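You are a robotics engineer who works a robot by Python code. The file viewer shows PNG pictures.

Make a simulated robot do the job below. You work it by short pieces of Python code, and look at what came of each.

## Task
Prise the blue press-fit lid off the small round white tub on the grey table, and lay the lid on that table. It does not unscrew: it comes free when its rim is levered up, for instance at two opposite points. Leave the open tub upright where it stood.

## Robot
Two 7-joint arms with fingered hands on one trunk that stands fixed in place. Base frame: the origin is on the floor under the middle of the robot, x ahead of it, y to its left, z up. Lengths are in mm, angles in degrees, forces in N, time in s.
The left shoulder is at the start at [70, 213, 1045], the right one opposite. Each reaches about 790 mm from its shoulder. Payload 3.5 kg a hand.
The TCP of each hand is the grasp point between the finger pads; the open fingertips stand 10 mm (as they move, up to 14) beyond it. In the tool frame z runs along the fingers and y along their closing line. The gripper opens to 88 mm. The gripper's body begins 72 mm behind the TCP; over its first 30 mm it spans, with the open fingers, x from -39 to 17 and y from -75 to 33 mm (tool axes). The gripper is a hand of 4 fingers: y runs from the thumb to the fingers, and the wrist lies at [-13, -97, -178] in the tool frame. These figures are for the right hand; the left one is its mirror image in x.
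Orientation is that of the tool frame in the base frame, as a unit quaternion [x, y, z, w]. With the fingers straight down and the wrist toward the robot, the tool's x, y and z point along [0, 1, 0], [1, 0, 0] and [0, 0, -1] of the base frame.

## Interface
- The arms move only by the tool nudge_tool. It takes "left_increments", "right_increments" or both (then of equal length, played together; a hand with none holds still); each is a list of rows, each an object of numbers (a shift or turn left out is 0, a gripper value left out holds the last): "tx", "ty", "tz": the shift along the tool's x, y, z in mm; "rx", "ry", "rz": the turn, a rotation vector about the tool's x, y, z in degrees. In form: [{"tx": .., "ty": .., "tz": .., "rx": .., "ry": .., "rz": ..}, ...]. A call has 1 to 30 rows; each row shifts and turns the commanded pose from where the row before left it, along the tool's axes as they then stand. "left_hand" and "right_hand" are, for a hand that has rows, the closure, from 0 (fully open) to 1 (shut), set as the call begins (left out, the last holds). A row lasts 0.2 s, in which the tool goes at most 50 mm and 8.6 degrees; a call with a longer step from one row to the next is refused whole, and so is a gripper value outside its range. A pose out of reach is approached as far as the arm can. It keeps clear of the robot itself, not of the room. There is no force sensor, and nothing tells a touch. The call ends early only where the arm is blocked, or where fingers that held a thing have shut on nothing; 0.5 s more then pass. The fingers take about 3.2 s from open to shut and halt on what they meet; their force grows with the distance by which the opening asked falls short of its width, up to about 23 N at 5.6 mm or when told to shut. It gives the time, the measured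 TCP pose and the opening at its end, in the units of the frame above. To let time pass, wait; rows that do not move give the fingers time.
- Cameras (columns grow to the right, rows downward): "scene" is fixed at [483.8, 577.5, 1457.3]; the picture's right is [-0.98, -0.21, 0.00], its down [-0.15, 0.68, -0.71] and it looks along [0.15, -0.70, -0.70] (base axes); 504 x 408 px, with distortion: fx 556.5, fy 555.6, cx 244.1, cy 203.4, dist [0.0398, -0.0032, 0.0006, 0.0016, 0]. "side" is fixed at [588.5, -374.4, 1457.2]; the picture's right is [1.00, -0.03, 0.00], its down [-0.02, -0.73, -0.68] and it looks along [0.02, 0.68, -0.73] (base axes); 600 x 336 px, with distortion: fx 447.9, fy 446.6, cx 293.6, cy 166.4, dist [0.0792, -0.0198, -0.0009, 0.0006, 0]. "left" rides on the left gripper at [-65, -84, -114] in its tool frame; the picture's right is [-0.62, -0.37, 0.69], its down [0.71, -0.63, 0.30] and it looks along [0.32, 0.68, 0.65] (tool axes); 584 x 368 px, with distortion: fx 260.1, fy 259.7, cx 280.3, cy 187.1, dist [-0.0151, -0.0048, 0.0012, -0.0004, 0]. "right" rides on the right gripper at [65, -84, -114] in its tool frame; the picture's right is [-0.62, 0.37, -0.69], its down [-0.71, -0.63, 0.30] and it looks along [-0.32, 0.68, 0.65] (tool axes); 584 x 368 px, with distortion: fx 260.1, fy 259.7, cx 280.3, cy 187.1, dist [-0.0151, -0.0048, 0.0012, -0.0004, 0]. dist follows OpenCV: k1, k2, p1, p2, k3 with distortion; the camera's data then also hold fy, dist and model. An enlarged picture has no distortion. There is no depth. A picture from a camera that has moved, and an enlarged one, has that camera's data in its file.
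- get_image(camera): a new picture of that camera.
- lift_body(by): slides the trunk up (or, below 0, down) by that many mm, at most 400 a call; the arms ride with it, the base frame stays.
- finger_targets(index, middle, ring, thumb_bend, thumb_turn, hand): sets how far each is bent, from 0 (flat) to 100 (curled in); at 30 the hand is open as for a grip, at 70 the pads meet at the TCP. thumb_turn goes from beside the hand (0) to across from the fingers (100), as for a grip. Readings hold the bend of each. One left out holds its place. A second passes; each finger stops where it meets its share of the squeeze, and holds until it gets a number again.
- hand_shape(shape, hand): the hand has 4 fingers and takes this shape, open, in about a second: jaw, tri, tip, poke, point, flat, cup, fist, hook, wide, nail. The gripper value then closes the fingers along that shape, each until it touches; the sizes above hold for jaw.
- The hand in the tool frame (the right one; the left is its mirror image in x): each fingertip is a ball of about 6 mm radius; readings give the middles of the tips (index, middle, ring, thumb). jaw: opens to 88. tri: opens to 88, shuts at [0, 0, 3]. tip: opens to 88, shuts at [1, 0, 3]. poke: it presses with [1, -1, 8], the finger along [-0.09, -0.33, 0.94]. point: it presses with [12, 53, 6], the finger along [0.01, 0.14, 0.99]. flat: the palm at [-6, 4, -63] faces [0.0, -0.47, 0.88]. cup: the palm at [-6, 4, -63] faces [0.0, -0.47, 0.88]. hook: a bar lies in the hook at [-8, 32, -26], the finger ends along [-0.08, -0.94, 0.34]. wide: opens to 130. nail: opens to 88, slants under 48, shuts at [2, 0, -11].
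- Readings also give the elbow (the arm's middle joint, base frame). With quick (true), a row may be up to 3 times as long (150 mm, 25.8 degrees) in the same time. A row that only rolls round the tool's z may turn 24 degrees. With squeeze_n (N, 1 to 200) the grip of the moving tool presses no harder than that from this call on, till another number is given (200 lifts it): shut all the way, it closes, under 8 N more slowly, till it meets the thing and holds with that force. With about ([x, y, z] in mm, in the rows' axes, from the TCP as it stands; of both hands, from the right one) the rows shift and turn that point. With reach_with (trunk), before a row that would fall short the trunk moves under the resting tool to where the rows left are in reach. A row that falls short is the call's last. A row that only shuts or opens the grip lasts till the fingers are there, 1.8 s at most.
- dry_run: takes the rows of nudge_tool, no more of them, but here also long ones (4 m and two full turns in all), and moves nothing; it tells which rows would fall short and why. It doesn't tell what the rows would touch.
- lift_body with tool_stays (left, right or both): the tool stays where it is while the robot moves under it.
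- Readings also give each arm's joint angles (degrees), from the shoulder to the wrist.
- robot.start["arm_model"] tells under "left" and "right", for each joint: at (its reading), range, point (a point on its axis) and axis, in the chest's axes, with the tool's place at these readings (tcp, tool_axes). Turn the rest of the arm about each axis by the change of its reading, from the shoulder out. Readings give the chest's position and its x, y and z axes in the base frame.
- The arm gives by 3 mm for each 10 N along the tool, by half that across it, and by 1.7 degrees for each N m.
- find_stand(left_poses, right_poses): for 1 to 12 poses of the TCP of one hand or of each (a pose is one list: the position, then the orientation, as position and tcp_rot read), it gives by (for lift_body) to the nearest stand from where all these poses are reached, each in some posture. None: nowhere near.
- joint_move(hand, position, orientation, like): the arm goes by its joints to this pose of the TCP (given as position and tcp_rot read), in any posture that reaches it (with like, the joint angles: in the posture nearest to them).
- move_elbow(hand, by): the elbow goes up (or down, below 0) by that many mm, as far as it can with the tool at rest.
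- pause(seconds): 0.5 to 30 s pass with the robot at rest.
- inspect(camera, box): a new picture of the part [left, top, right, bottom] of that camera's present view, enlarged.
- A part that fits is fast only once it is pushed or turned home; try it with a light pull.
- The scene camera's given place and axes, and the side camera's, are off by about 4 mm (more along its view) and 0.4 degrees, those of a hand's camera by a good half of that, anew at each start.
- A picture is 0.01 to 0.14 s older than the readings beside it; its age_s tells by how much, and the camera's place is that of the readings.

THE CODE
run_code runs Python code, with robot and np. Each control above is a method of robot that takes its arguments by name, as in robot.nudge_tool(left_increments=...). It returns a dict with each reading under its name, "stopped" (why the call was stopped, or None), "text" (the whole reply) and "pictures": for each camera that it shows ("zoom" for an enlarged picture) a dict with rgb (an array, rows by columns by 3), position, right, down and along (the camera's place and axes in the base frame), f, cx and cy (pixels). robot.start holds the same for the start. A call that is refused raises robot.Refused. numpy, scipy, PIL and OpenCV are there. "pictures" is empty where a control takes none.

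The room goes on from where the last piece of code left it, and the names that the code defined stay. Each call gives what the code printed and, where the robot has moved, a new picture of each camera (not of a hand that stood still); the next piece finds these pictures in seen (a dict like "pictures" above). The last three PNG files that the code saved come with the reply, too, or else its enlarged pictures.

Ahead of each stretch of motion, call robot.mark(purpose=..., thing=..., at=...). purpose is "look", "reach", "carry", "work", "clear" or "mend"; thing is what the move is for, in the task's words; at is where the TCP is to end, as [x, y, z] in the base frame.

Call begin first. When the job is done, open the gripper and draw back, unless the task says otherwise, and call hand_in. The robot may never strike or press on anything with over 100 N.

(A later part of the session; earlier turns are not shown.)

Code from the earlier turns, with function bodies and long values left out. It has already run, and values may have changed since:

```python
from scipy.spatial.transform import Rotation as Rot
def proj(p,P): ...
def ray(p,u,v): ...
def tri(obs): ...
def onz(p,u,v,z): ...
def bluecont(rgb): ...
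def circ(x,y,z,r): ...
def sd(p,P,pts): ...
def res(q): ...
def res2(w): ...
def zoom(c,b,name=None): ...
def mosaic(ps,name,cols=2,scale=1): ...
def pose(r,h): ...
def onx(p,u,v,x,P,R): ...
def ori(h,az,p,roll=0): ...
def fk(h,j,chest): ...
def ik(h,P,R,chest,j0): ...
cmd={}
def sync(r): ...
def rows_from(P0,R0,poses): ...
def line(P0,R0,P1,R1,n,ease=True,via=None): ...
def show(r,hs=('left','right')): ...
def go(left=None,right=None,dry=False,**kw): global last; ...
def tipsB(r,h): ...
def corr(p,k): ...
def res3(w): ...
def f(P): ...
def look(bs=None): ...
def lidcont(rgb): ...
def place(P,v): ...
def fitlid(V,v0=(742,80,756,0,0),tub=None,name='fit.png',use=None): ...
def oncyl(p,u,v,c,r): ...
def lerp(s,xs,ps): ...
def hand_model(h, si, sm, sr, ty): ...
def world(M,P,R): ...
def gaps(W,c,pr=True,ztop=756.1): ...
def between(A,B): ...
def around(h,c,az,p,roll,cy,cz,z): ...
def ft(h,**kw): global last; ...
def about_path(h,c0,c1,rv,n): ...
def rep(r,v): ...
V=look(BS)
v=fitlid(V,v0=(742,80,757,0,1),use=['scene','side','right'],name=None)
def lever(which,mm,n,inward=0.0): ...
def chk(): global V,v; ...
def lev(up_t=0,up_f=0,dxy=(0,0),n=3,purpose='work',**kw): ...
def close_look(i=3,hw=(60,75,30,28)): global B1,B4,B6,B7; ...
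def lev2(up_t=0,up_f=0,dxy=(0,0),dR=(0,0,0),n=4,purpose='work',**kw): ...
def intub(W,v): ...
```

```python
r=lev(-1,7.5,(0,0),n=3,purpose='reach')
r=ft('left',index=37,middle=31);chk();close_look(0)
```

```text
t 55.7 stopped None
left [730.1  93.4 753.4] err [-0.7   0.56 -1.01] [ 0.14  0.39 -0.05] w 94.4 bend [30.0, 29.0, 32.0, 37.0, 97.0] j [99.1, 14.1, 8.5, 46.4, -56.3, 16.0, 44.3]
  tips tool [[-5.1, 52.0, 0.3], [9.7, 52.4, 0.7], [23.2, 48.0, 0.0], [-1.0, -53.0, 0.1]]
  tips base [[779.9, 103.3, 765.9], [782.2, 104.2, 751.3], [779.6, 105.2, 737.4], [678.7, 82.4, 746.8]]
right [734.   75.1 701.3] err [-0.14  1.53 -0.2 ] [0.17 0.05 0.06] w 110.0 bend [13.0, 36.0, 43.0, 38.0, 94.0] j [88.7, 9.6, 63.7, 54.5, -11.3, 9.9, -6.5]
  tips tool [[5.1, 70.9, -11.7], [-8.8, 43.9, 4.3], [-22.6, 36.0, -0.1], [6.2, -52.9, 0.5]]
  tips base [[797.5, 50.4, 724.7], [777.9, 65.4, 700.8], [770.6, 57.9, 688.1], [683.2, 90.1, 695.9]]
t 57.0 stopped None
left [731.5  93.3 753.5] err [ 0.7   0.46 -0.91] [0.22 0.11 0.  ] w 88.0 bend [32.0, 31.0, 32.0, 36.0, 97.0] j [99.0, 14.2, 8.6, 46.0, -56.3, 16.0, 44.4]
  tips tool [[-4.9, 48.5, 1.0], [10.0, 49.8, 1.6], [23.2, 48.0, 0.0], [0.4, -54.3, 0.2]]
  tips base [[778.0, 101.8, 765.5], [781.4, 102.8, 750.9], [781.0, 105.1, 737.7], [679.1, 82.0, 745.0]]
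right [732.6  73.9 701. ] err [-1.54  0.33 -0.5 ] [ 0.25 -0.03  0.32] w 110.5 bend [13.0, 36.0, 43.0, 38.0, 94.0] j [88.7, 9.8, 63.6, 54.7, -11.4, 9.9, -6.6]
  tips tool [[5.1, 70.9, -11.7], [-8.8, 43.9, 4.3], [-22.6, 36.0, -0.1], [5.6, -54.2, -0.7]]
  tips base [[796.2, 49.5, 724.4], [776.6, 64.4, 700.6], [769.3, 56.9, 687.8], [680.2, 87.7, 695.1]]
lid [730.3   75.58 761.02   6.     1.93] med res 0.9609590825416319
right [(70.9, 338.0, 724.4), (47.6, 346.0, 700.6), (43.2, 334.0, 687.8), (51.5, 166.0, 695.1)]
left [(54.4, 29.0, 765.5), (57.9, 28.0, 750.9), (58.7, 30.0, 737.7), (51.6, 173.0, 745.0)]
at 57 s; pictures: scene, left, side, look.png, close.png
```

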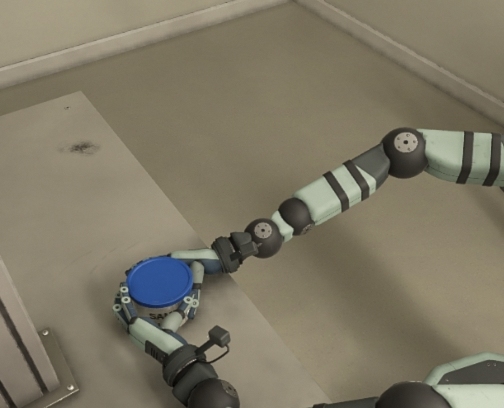

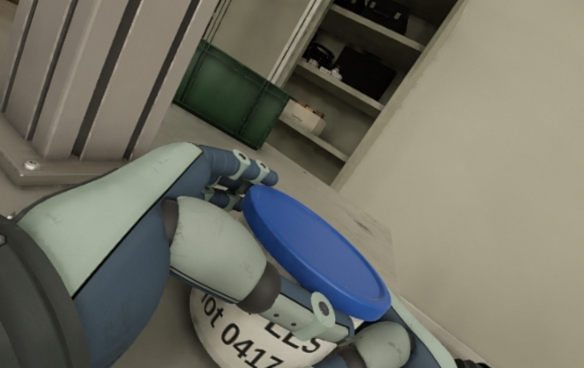

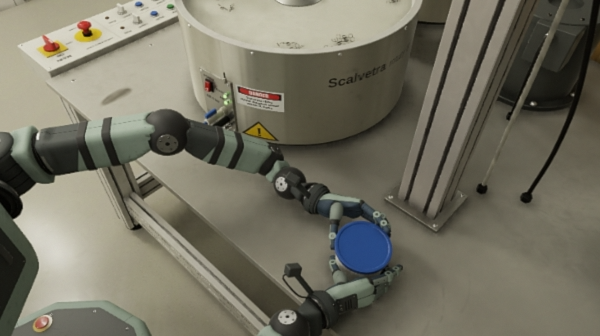

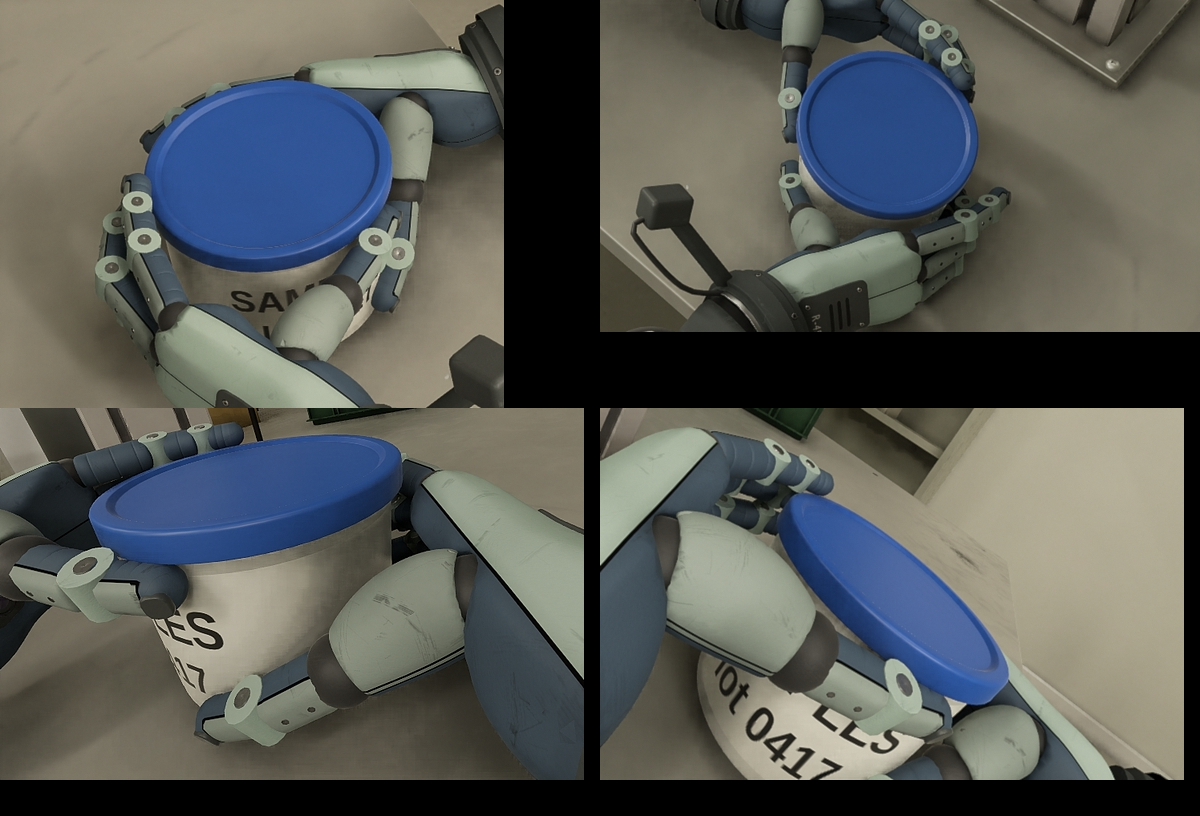

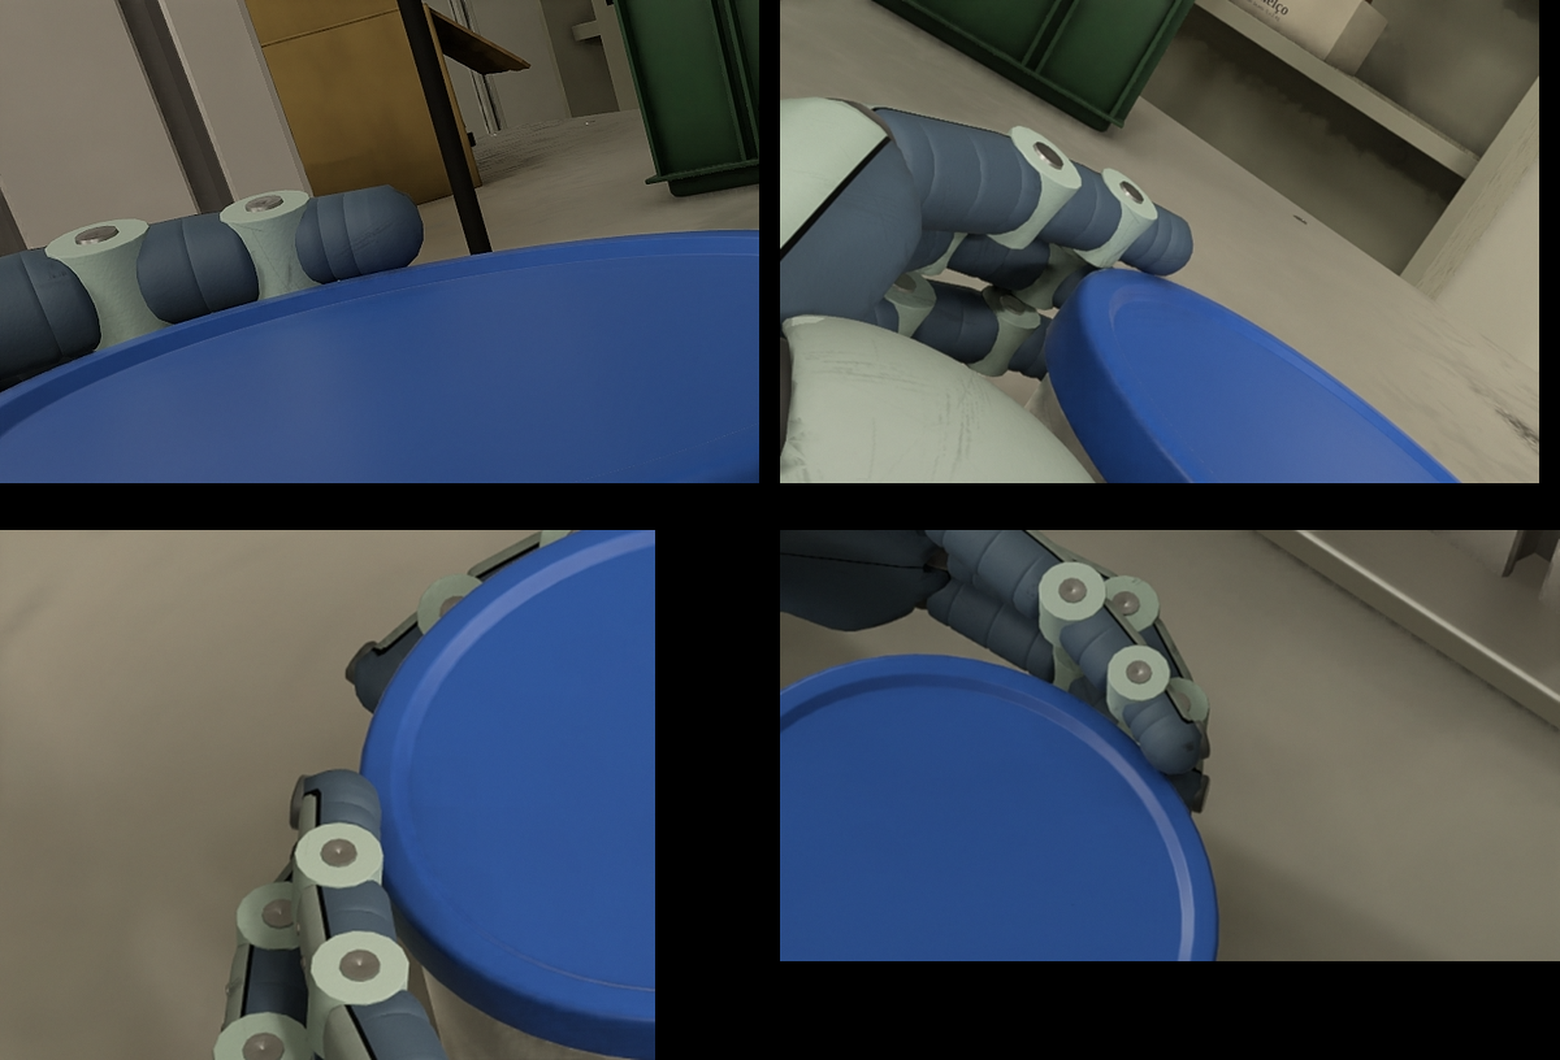

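```python
robot.mark(purpose='mend',thing='white tub',at=cmd['left'][0].tolist())
r=go(left=[cmd['left']],left_hand=0.05)
r=ft('right',middle=27,ring=28);chk()
```

```text
t 58.5 stopped None
left [731.6  92.8 753.2] err [ 0.8  -0.04 -1.21] [0.22 0.11 0.  ] w 123.7 bend [16.0, 18.0, 15.0, 0.0, 100.0] j [99.0, 14.1, 8.6, 46.1, -56.3, 16.0, 44.3]
  tips tool [[-5.0, 68.6, -10.3], [8.8, 67.5, -8.1], [23.5, 67.4, -10.7], [0.0, -67.4, -9.4]]
  tips base [[795.1, 116.5, 768.9], [796.3, 115.3, 755.0], [797.6, 119.1, 740.6], [664.4, 88.1, 743.7]]
right [732.7  74.3 700.5] err [-1.44  0.73 -1.  ] [ 0.15 -0.04  0.2 ] w 110.5 bend [13.0, 36.0, 43.0, 38.0, 94.0] j [88.7, 9.7, 63.6, 54.7, -11.3, 9.9, -6.6]
  tips tool [[5.1, 70.9, -11.7], [-9.4, 43.3, 4.3], [-22.6, 36.0, -0.1], [5.6, -54.2, -0.7]]
  tips base [[796.2, 49.8, 724.0], [776.1, 64.6, 699.4], [769.3, 57.2, 687.4], [680.3, 88.2, 694.6]]
t 59.5 stopped None
left [731.6  93.  753.1] err [ 0.8   0.16 -1.31] [0.22 0.11 0.  ] w 123.8 bend [16.0, 18.0, 15.0, 0.0, 100.0] j [99.0, 14.1, 8.6, 46.1, -56.3, 16.0, 44.3]
  tips tool [[-5.0, 68.6, -10.3], [8.8, 67.5, -8.1], [23.5, 67.4, -10.7], [0.0, -67.4, -9.4]]
  tips base [[795.1, 116.7, 768.8], [796.3, 115.5, 754.9], [797.6, 119.3, 740.5], [664.4, 88.3, 743.6]]
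right [732.8  74.2 700.7] err [-1.34  0.63 -0.8 ] [ 0.15 -0.04  0.2 ] w 110.8 bend [13.0, 26.0, 29.0, 13.0, 95.0] j [88.7, 9.7, 63.6, 54.6, -11.4, 9.9, -6.6]
  tips tool [[5.1, 70.9, -11.7], [-8.9, 55.5, 2.4], [-23.4, 52.6, -0.7], [5.6, -54.2, -0.7]]
  tips base [[796.3, 49.7, 724.2], [787.2, 60.3, 703.3], [785.1, 52.5, 690.5], [680.4, 88.1, 694.8]]
lid [733.33  83.88 757.1    0.17   0.88] med res 0.7884207454502064
right [(71.7, 332.0, 724.2), (58.9, 336.0, 703.3), (60.6, 329.0, 690.5), (53.1, 175.0, 694.8)]
left [(69.9, 28.0, 768.8), (70.5, 27.0, 754.9), (73.4, 29.0, 740.5), (69.1, 176.0, 743.6)]
at 60 s; pictures: scene, left, side, look.png
```

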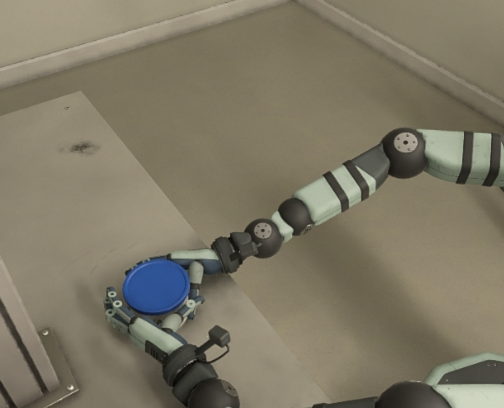

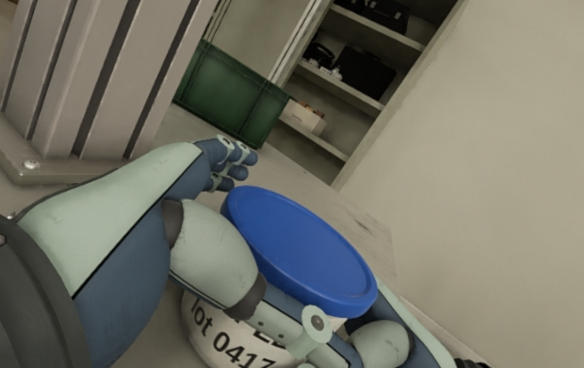

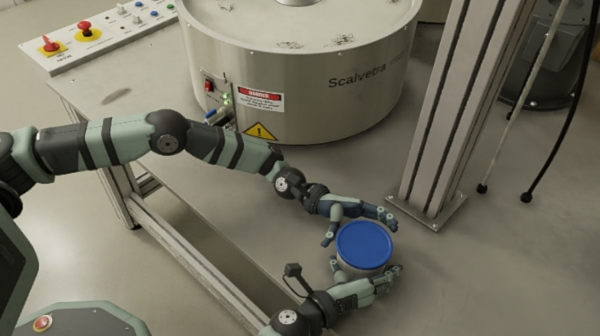

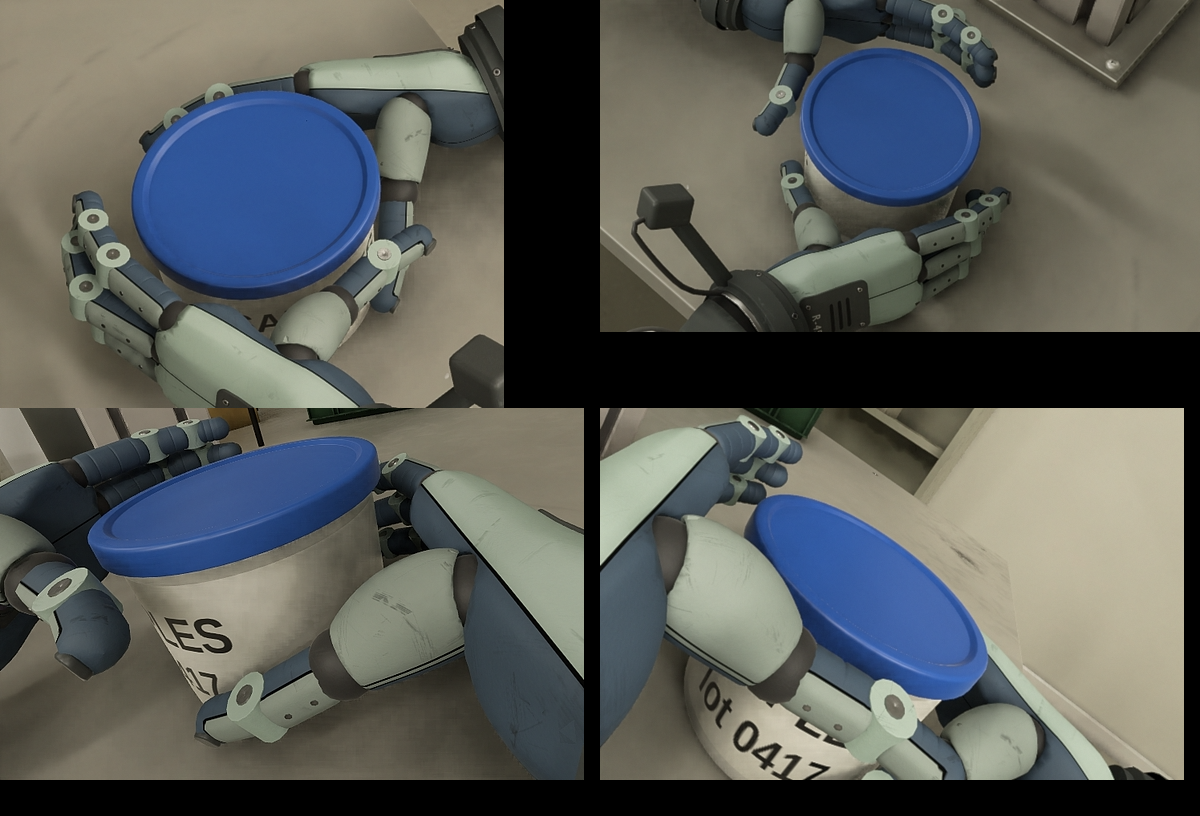

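```python
T7=v[:2]-[0.3,0]
PR_,RR_=around('right',T7,85,14,4,2.5,1.5,709.5)
print('right',PR_);gaps(world(hand_model('right',1,.27,.13,-54),PR_,RR_),T7)
for t in np.array(last['right_fingertips'])@RR_.T+PR_: print(np.linalg.norm(t[:2]-T7).round(1),(np.degrees(np.arctan2(*(t[:2]-T7)[::-1]))%360).round(),t[2].round(1))
PL,RL=around('left',T7,-85,4,-4.5,5.5,2.5,753)
print('left',PL);WL=world(hand_model('left',1,.5,1,-58.5),PL,RL);gaps(WL,T7,ztop=756.6)
print(between(WL,world(hand_model('right',1,.27,.13,-54),PR_,RR_)))
dr=go(line(*cmd['left'],PL,RL,4),line(*cmd['right'],PR_,RR_,4),dry=True);print(dr['text'])
ch=np.array(last['chest position'])
for h,P,R in(('left',PL,RL),('right',PR_,RR_),('left',*pose(last,'left')),('right',*pose(last,'right'))): print(ik(h,P,R,ch+[3,0,0],np.array(last[h+'_joint angles'])))
```

```text
right [730.41  82.61 709.5 ]
index   tub   8.0 az  297 z  732 | lid  10.4 az  287 elev   45 | table  36.3
middle  tub   1.1 az  351 z  705 | lid  26.2 az  291 elev   60 | table  18.7
ring    tub   0.5 az  346 z  691 | lid  43.2 az  291 elev   69 | table   5.3
thumb   tub   0.7 az  201 z  712 | lid  23.2 az  222 elev   76 | table  19.6
thenar  tub   2.5 az  222 z  717 | lid  16.4 az  235 elev   58 | table  27.8
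palm    tub  11.5 az  268 z  712 | lid  28.0 az  268 elev   63 | table   7.5
flange  tub  63.0 az  238 z  724 | lid  61.2 az  238 elev   14 | table   8.0
cam     tub  86.0 az  227 z  781 | lid  79.8 az  225 elev  -19 | table  66.6
68.7 345.0 722.2
53.5 354.0 704.2
52.1 346.0 690.7
57.0 176.0 711.3
left [727.34  85.9  753.  ]
index   tub  12.5 az   34 z  755 | lid   6.9 az   58 elev  -12 | table  67.3
middle  tub   0.0 az   12 z  740 | lid   2.4 az   12 elev   74 | table  53.6
ring    tub  12.7 az   21 z  726 | lid  19.6 az   76 elev   45 | table  39.1
thumb   tub   9.3 az  156 z  759 | lid   1.3 az  156 elev  -14 | table  71.4
thenar  tub   8.5 az  138 z  759 | lid   0.8 az  138 elev  -13 | table  66.0
palm    tub   9.6 az   96 z  730 | lid   7.2 az   95 elev   16 | table  38.2
flange  tub  65.0 az  122 z  754 | lid  61.4 az  122 elev    0 | table  38.0
cam     tub 103.2 az  123 z  788 | lid  96.8 az  124 elev  -19 | table  97.8
(24.2, 'middle', 'index')
every row is in reach
left fingertips at the last pose, as now bent (base frame): [[794.0, 103.0, 752.0], [793.0, 102.0, 738.0], [792.0, 106.0, 724.0], [659.0, 91.0, 758.0]]
right fingertips at the last pose, as now bent (base frame): [[799.0, 66.0, 722.0], [785.0, 78.0, 704.0], [783.0, 72.0, 691.0], [676.0, 89.0, 710.0]]
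(array([ 96.79,  14.5 ,  11.36,  37.34, -55.77,  -0.76,  58.66]), np.float64(0.0029606541252279435))
(array([ 84.49,   6.89,  68.13,  42.1 , -12.67,  -9.81,  -0.18]), np.float64(0.0022220870548794163))
(array([ 98.05,  14.04,   8.74,  45.35, -56.21,  15.95,  44.5 ]), np.float64(0.00010390341485885723))
(array([ 88.11,   9.6 ,  63.45,  54.56, -11.63,   9.96,  -6.63]), np.float64(1.8878734161947064e-05))
at 60 s; pictures: scene, side
```

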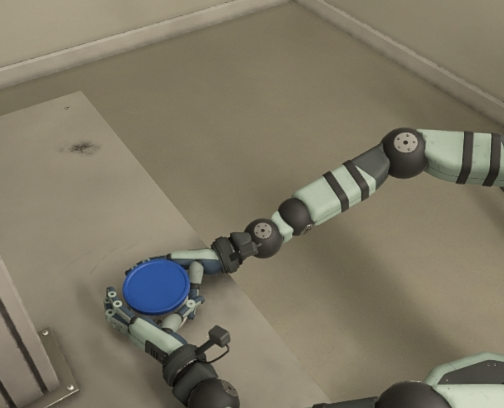

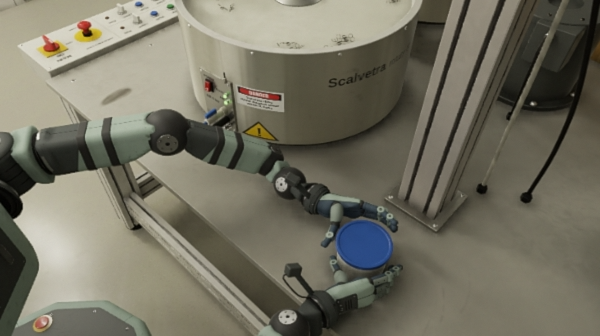

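```python
PL,RL=around('left',T7,-88,4,-4.5,4.5,4,753)
robot.mark(purpose='reach',thing='rim of the blue lid',at=PL.tolist())
P1=PL+np.array([3,8,0.8])
r=go(line(*cmd['left'],P1,RL,4),line(*cmd['right'],PR_+[1.3,-1.2,0],RR_,4),left_hand=0.17)
r=ft('left',index=10,middle=23,ring=12)
r=go(left=line(*cmd['left'],PL+[0,-1,0.8],RL,2))
chk()
```

```text
t 61.2 stopped None
left [733.7  96.5 753.7] err [ 2.3   0.78 -0.1 ] [ 0.04 -0.15  0.04] w 107.5 bend [24.0, 23.0, 22.0, 1.0, 100.0] j [85.1, 15.1, 32.5, 16.8, -53.9, -22.9, 56.2]
  tips tool [[-4.5, 59.1, -3.4], [9.1, 59.8, -2.7], [22.8, 60.8, -5.9], [0.3, -60.2, -3.5]]
  tips base [[792.8, 101.7, 753.9], [792.5, 101.9, 740.3], [792.3, 106.1, 726.8], [673.6, 97.9, 758.2]]
right [732.4  81.7 708.6] err [ 0.69  0.29 -0.9 ] [ 0.02 -0.06  0.18] w 110.7 bend [13.0, 27.0, 28.0, 12.0, 95.0] j [85.0, 6.8, 67.6, 41.4, -13.1, -10.3, 0.5]
  tips tool [[5.1, 70.9, -11.7], [-8.9, 55.5, 2.4], [-23.4, 52.5, -0.5], [5.6, -54.2, -0.7]]
  tips base [[801.5, 65.7, 721.4], [788.2, 77.2, 703.3], [785.7, 71.1, 689.8], [678.2, 86.9, 710.4]]
t 62.4 stopped None
left [733.8  96.7 753.3] err [ 2.4   0.98 -0.5 ] [ 0.04 -0.15  0.04] w 118.3 bend [9.0, 23.0, 12.0, 9.0, 100.0] j [85.1, 15.2, 32.4, 16.8, -53.9, -22.9, 56.2]
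  tips tool [[-7.4, 71.4, -11.3], [10.0, 59.0, 1.4], [25.2, 70.0, -9.6], [0.3, -60.2, -3.5]]
  tips base [[805.2, 110.0, 756.0], [791.9, 98.1, 738.8], [801.3, 110.5, 723.6], [673.7, 98.1, 757.8]]
right [732.4  81.5 708.6] err [ 0.69  0.09 -0.9 ] [ 0.02 -0.06  0.18] w 110.7 bend [13.0, 27.0, 28.0, 12.0, 95.0] j [85.0, 6.8, 67.5, 41.4, -13.1, -10.3, 0.5]
  tips tool [[5.1, 70.9, -11.7], [-8.9, 55.5, 2.4], [-23.4, 52.5, -0.5], [5.6, -54.2, -0.7]]
  tips base [[801.5, 65.5, 721.4], [788.2, 77.0, 703.3], [785.7, 70.9, 689.8], [678.2, 86.7, 710.4]]
t 63.9 stopped None
left [727.9  87.  752.9] err [-0.5   0.28 -0.9 ] [0.05 0.07 0.28] w 118.2 bend [9.0, 23.0, 12.0, 10.0, 100.0] j [91.0, 16.3, 25.0, 28.2, -54.1, -14.5, 54.9]
  tips tool [[-7.4, 71.4, -11.3], [9.7, 60.4, 1.7], [25.2, 70.0, -9.6], [0.3, -60.2, -3.5]]
  tips base [[799.2, 100.6, 755.4], [787.3, 88.4, 738.3], [795.2, 101.0, 722.9], [667.8, 88.1, 757.6]]
right [732.3  81.7 708.6] err [ 0.59  0.29 -0.9 ] [ 0.02 -0.06  0.18] w 110.7 bend [13.0, 27.0, 28.0, 12.0, 95.0] j [84.9, 6.7, 67.5, 41.4, -13.1, -10.3, 0.5]
  tips tool [[5.1, 70.9, -11.7], [-8.9, 55.5, 2.4], [-23.4, 52.5, -0.5], [5.6, -54.2, -0.7]]
  tips base [[801.4, 65.7, 721.4], [788.1, 77.2, 703.3], [785.6, 71.1, 689.8], [678.1, 86.9, 710.4]]
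lid [733.11  83.73 756.83   0.35   0.6 ] med res 0.7204096460177992
right [(70.6, 345.0, 721.4), (55.4, 353.0, 703.3), (54.0, 346.0, 689.8), (55.1, 177.0, 710.4)]
left [(68.2, 14.0, 755.4), (54.4, 5.0, 738.3), (64.5, 16.0, 722.9), (65.5, 176.0, 757.6)]
at 64 s; pictures: scene, right, left, side, look.png
```

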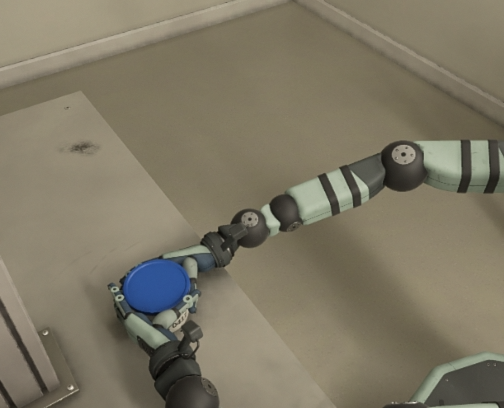

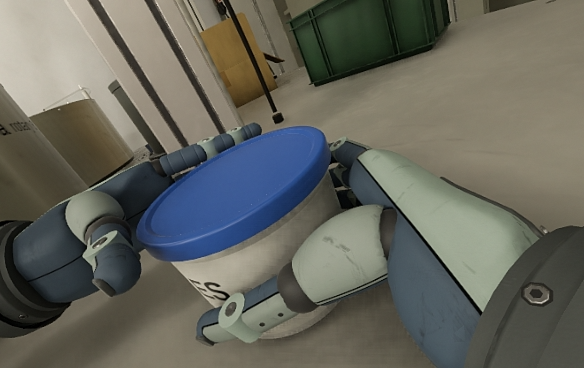

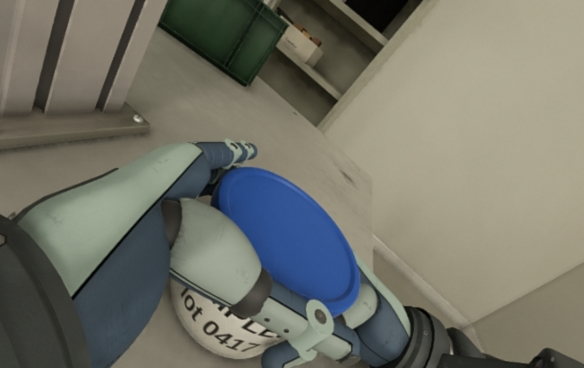

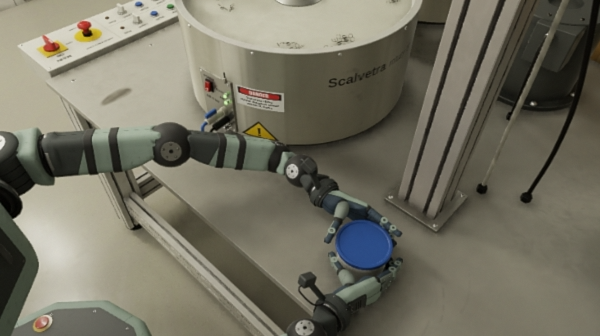

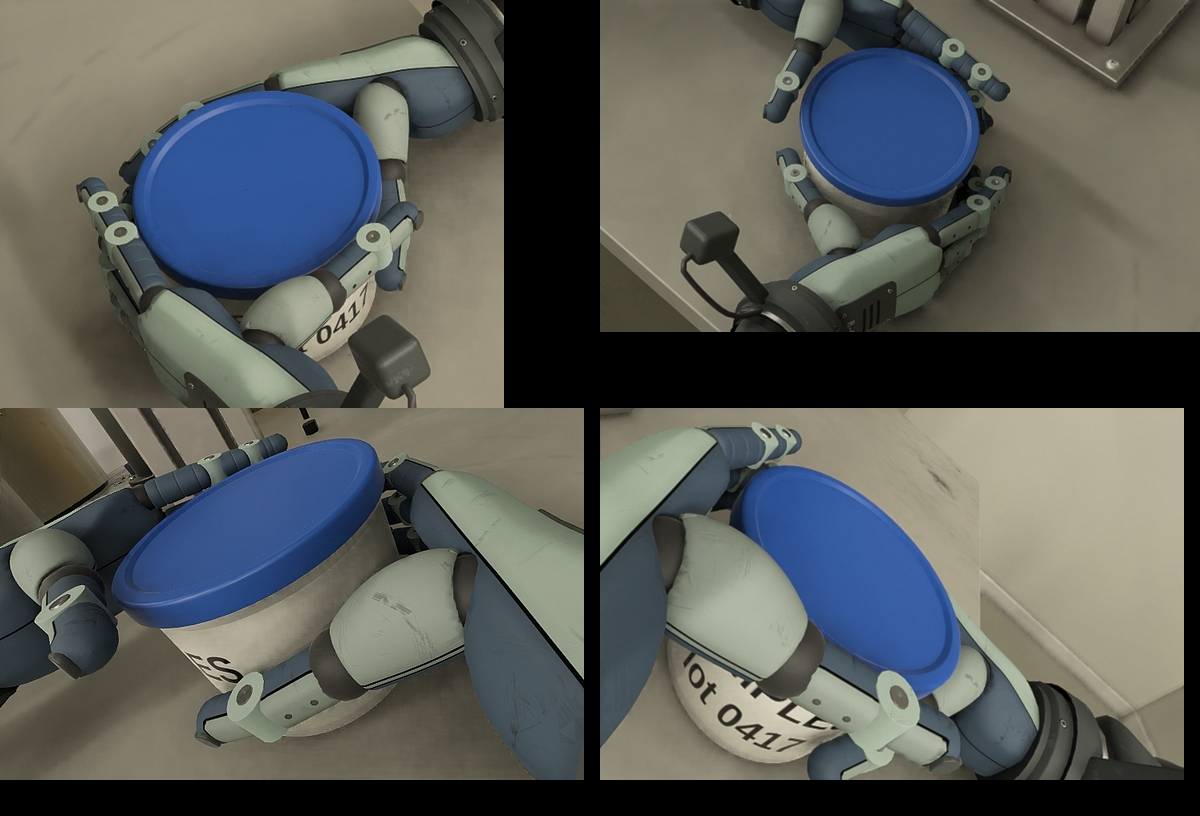

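```python
r=lev2(1.5,3.5,(0,-1),(-6,0,0.5),n=3)
r=ft('left',middle=26)
chk();close_look(3)
```

```text
t 64.9 stopped None
left [728.1  86.8 754.7] err [-0.05  1.08 -1.61] [0.22 0.29 0.08] w 118.3 bend [9.0, 23.0, 12.0, 10.0, 100.0] j [91.1, 16.2, 24.8, 28.4, -54.3, -14.0, 54.4]
  tips tool [[-7.4, 71.4, -11.3], [9.7, 60.4, 1.7], [25.2, 70.0, -9.6], [0.3, -60.2, -3.5]]
  tips base [[799.4, 100.1, 758.1], [787.7, 88.0, 740.9], [795.9, 100.7, 725.7], [667.9, 88.1, 758.7]]
right [724.9  80.3 708.9] err [-0.81 -1.11 -1.1 ] [ 0.02 -0.06  0.18] w 110.7 bend [13.0, 26.0, 28.0, 12.0, 95.0] j [85.7, 8.6, 67.1, 45.7, -13.3, -8.0, 0.2]
  tips tool [[5.1, 70.9, -11.7], [-9.0, 54.7, 2.8], [-23.4, 52.5, -0.5], [5.6, -54.2, -0.7]]
  tips base [[794.0, 64.3, 721.7], [780.0, 76.2, 703.4], [778.2, 69.7, 690.1], [670.7, 85.5, 710.7]]
t 66.2 stopped None
left [728.2  86.9 754.8] err [ 0.05  1.18 -1.51] [0.34 0.29 0.3 ] w 118.9 bend [9.0, 26.0, 12.0, 8.0, 100.0] j [91.1, 16.2, 24.8, 28.3, -54.2, -14.0, 54.5]
  tips tool [[-7.4, 71.4, -11.3], [9.0, 55.2, 2.0], [25.2, 70.0, -9.6], [0.3, -60.2, -3.5]]
  tips base [[799.5, 100.5, 758.3], [782.7, 87.8, 742.0], [795.9, 101.1, 725.8], [668.0, 88.0, 758.8]]
right [724.6  80.8 709. ] err [-1.11 -0.61 -1.  ] [ 0.02 -0.06  0.18] w 110.7 bend [13.0, 27.0, 28.0, 12.0, 95.0] j [85.7, 8.5, 67.1, 45.7, -13.3, -8.0, 0.2]
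  tips tool [[5.1, 70.9, -11.7], [-9.4, 53.5, 3.6], [-23.4, 52.5, -0.5], [5.6, -54.2, -0.7]]
  tips base [[793.7, 64.8, 721.8], [778.6, 77.5, 702.8], [777.9, 70.2, 690.2], [670.4, 86.0, 710.8]]
lid [729.65  82.09 756.37   1.5    1.17] med res 0.9945372829044471
right [(66.3, 345.0, 721.8), (49.2, 355.0, 702.8), (49.7, 346.0, 690.2), (59.4, 176.0, 710.8)]
left [(72.2, 15.0, 758.3), (53.3, 6.0, 742.0), (68.9, 16.0, 725.8), (61.9, 175.0, 758.8)]
at 66 s; pictures: scene, right, side, look.png, close.png
```

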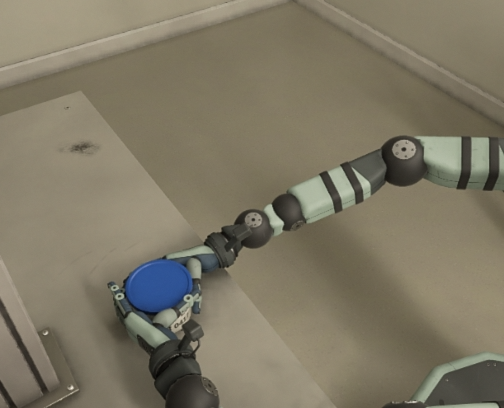

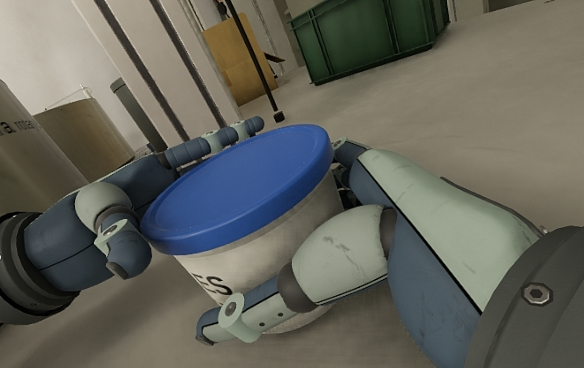

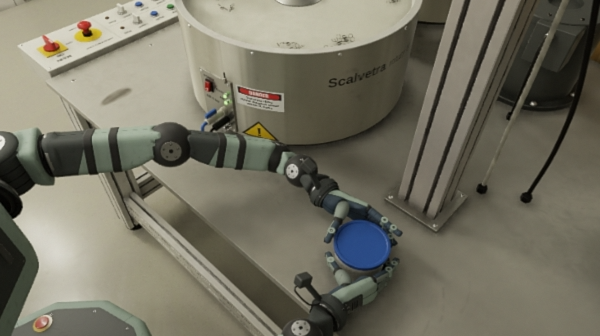

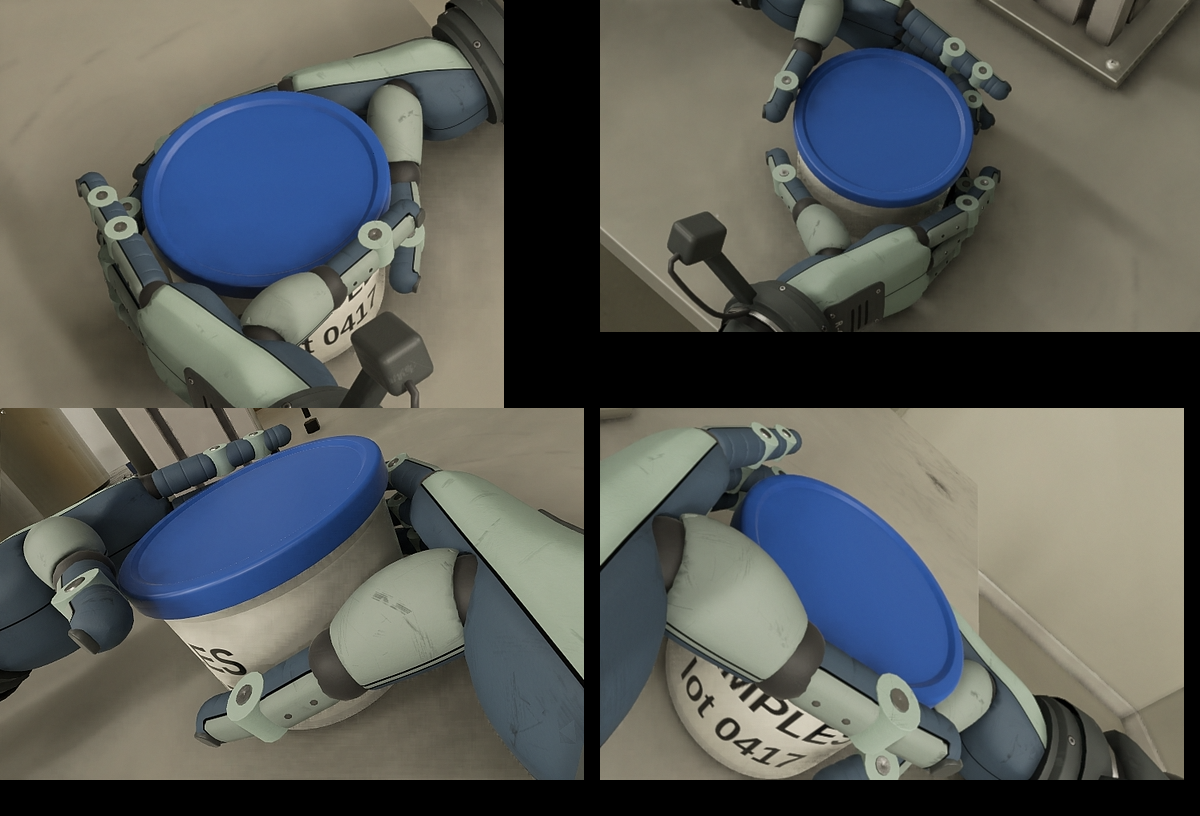

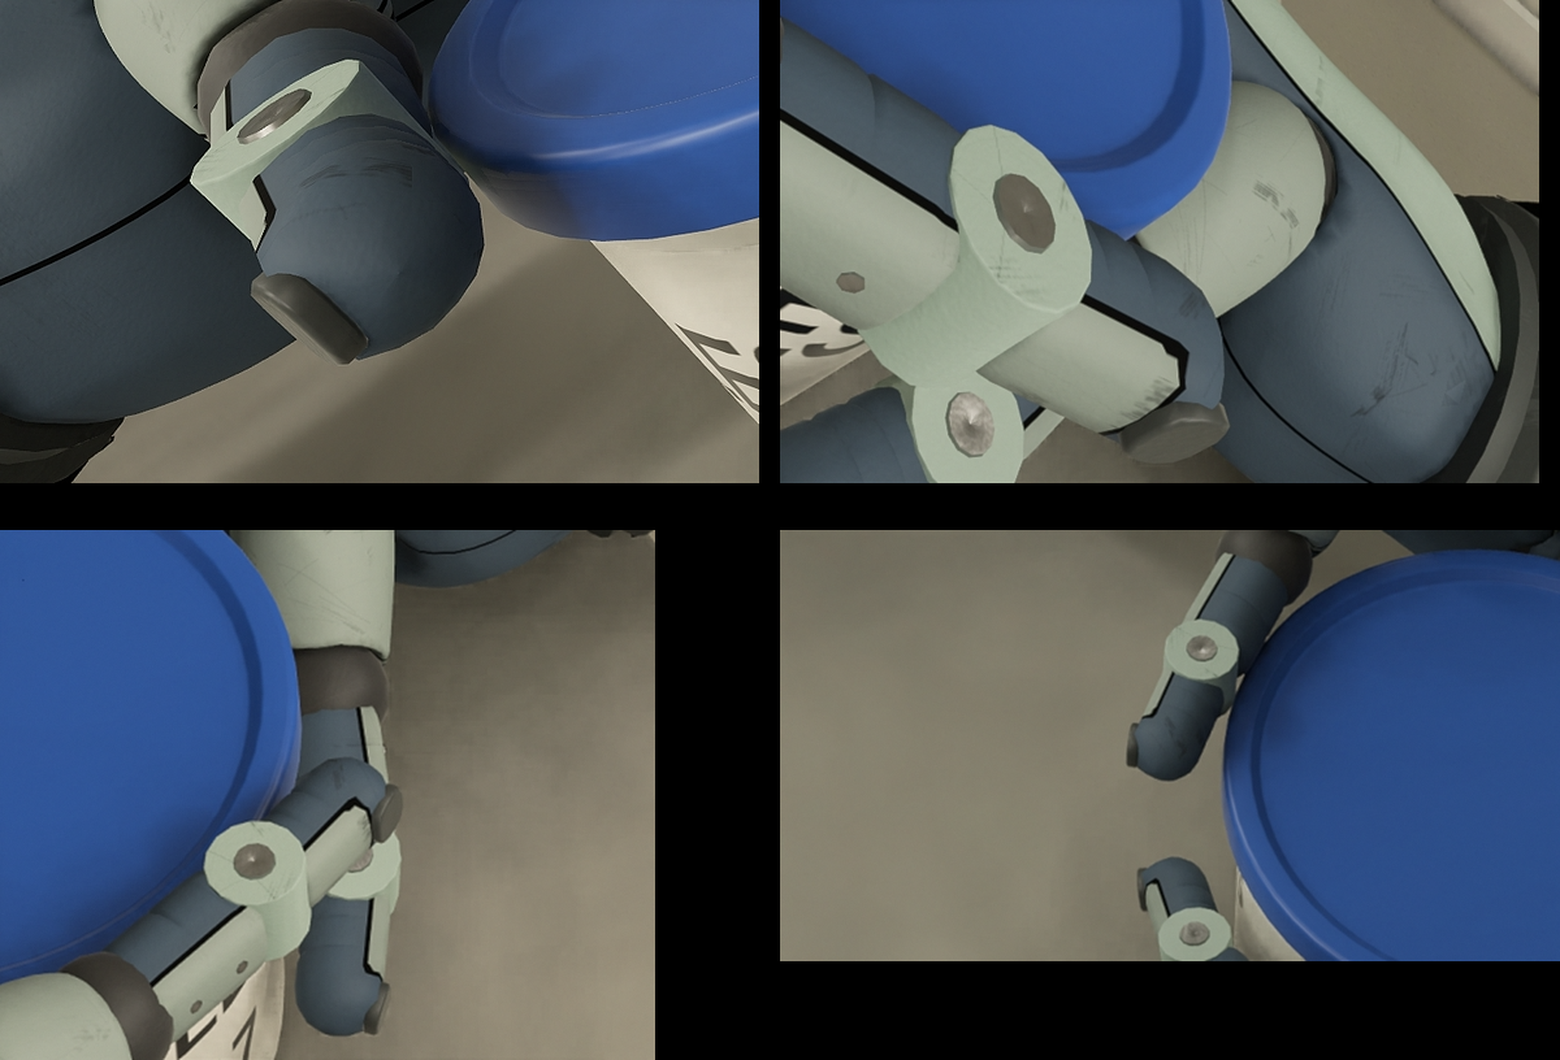

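```python
Vc=V
r=lev2(0,4,(0,0),(-5,0,0),n=4);chk();close_look(1)
```

```text
t 67.6 stopped None
left [726.2  87.1 757. ] err [-1.48  1.38 -1.4 ] [0.14 0.11 0.01] w 119.7 bend [9.0, 25.0, 12.0, 7.0, 100.0] j [90.8, 16.3, 24.8, 28.1, -55.3, -12.9, 53.0]
  tips tool [[-7.4, 71.4, -11.3], [8.3, 57.2, 2.0], [25.2, 70.0, -9.6], [-1.1, -61.9, -5.0]]
  tips base [[797.4, 100.4, 763.1], [783.1, 87.7, 746.9], [795.0, 100.9, 730.5], [664.2, 89.8, 760.2]]
right [719.2  80.5 710.5] err [-1.51 -0.91  0.5 ] [ 0.07 -0.14  0.02] w 110.7 bend [13.0, 27.0, 29.0, 12.0, 95.0] j [86.5, 10.1, 66.8, 49.2, -13.3, -6.1, -0.1]
  tips tool [[5.1, 70.9, -11.7], [-10.4, 53.5, 3.3], [-24.1, 52.7, -0.3], [5.6, -54.2, -0.7]]
  tips base [[788.2, 64.3, 723.4], [773.2, 76.5, 703.5], [772.7, 69.7, 691.0], [665.0, 85.9, 712.2]]
lid [725.92  81.05 757.95   2.05   2.17] med res 0.7203757294456776
right [(64.5, 345.0, 723.4), (47.5, 354.0, 703.5), (48.1, 346.0, 691.0), (61.1, 175.0, 712.2)]
left [(74.0, 15.0, 763.1), (57.6, 7.0, 746.9), (71.9, 16.0, 730.5), (62.3, 172.0, 760.2)]
at 68 s; pictures: scene, right, side, look.png, close.png
```

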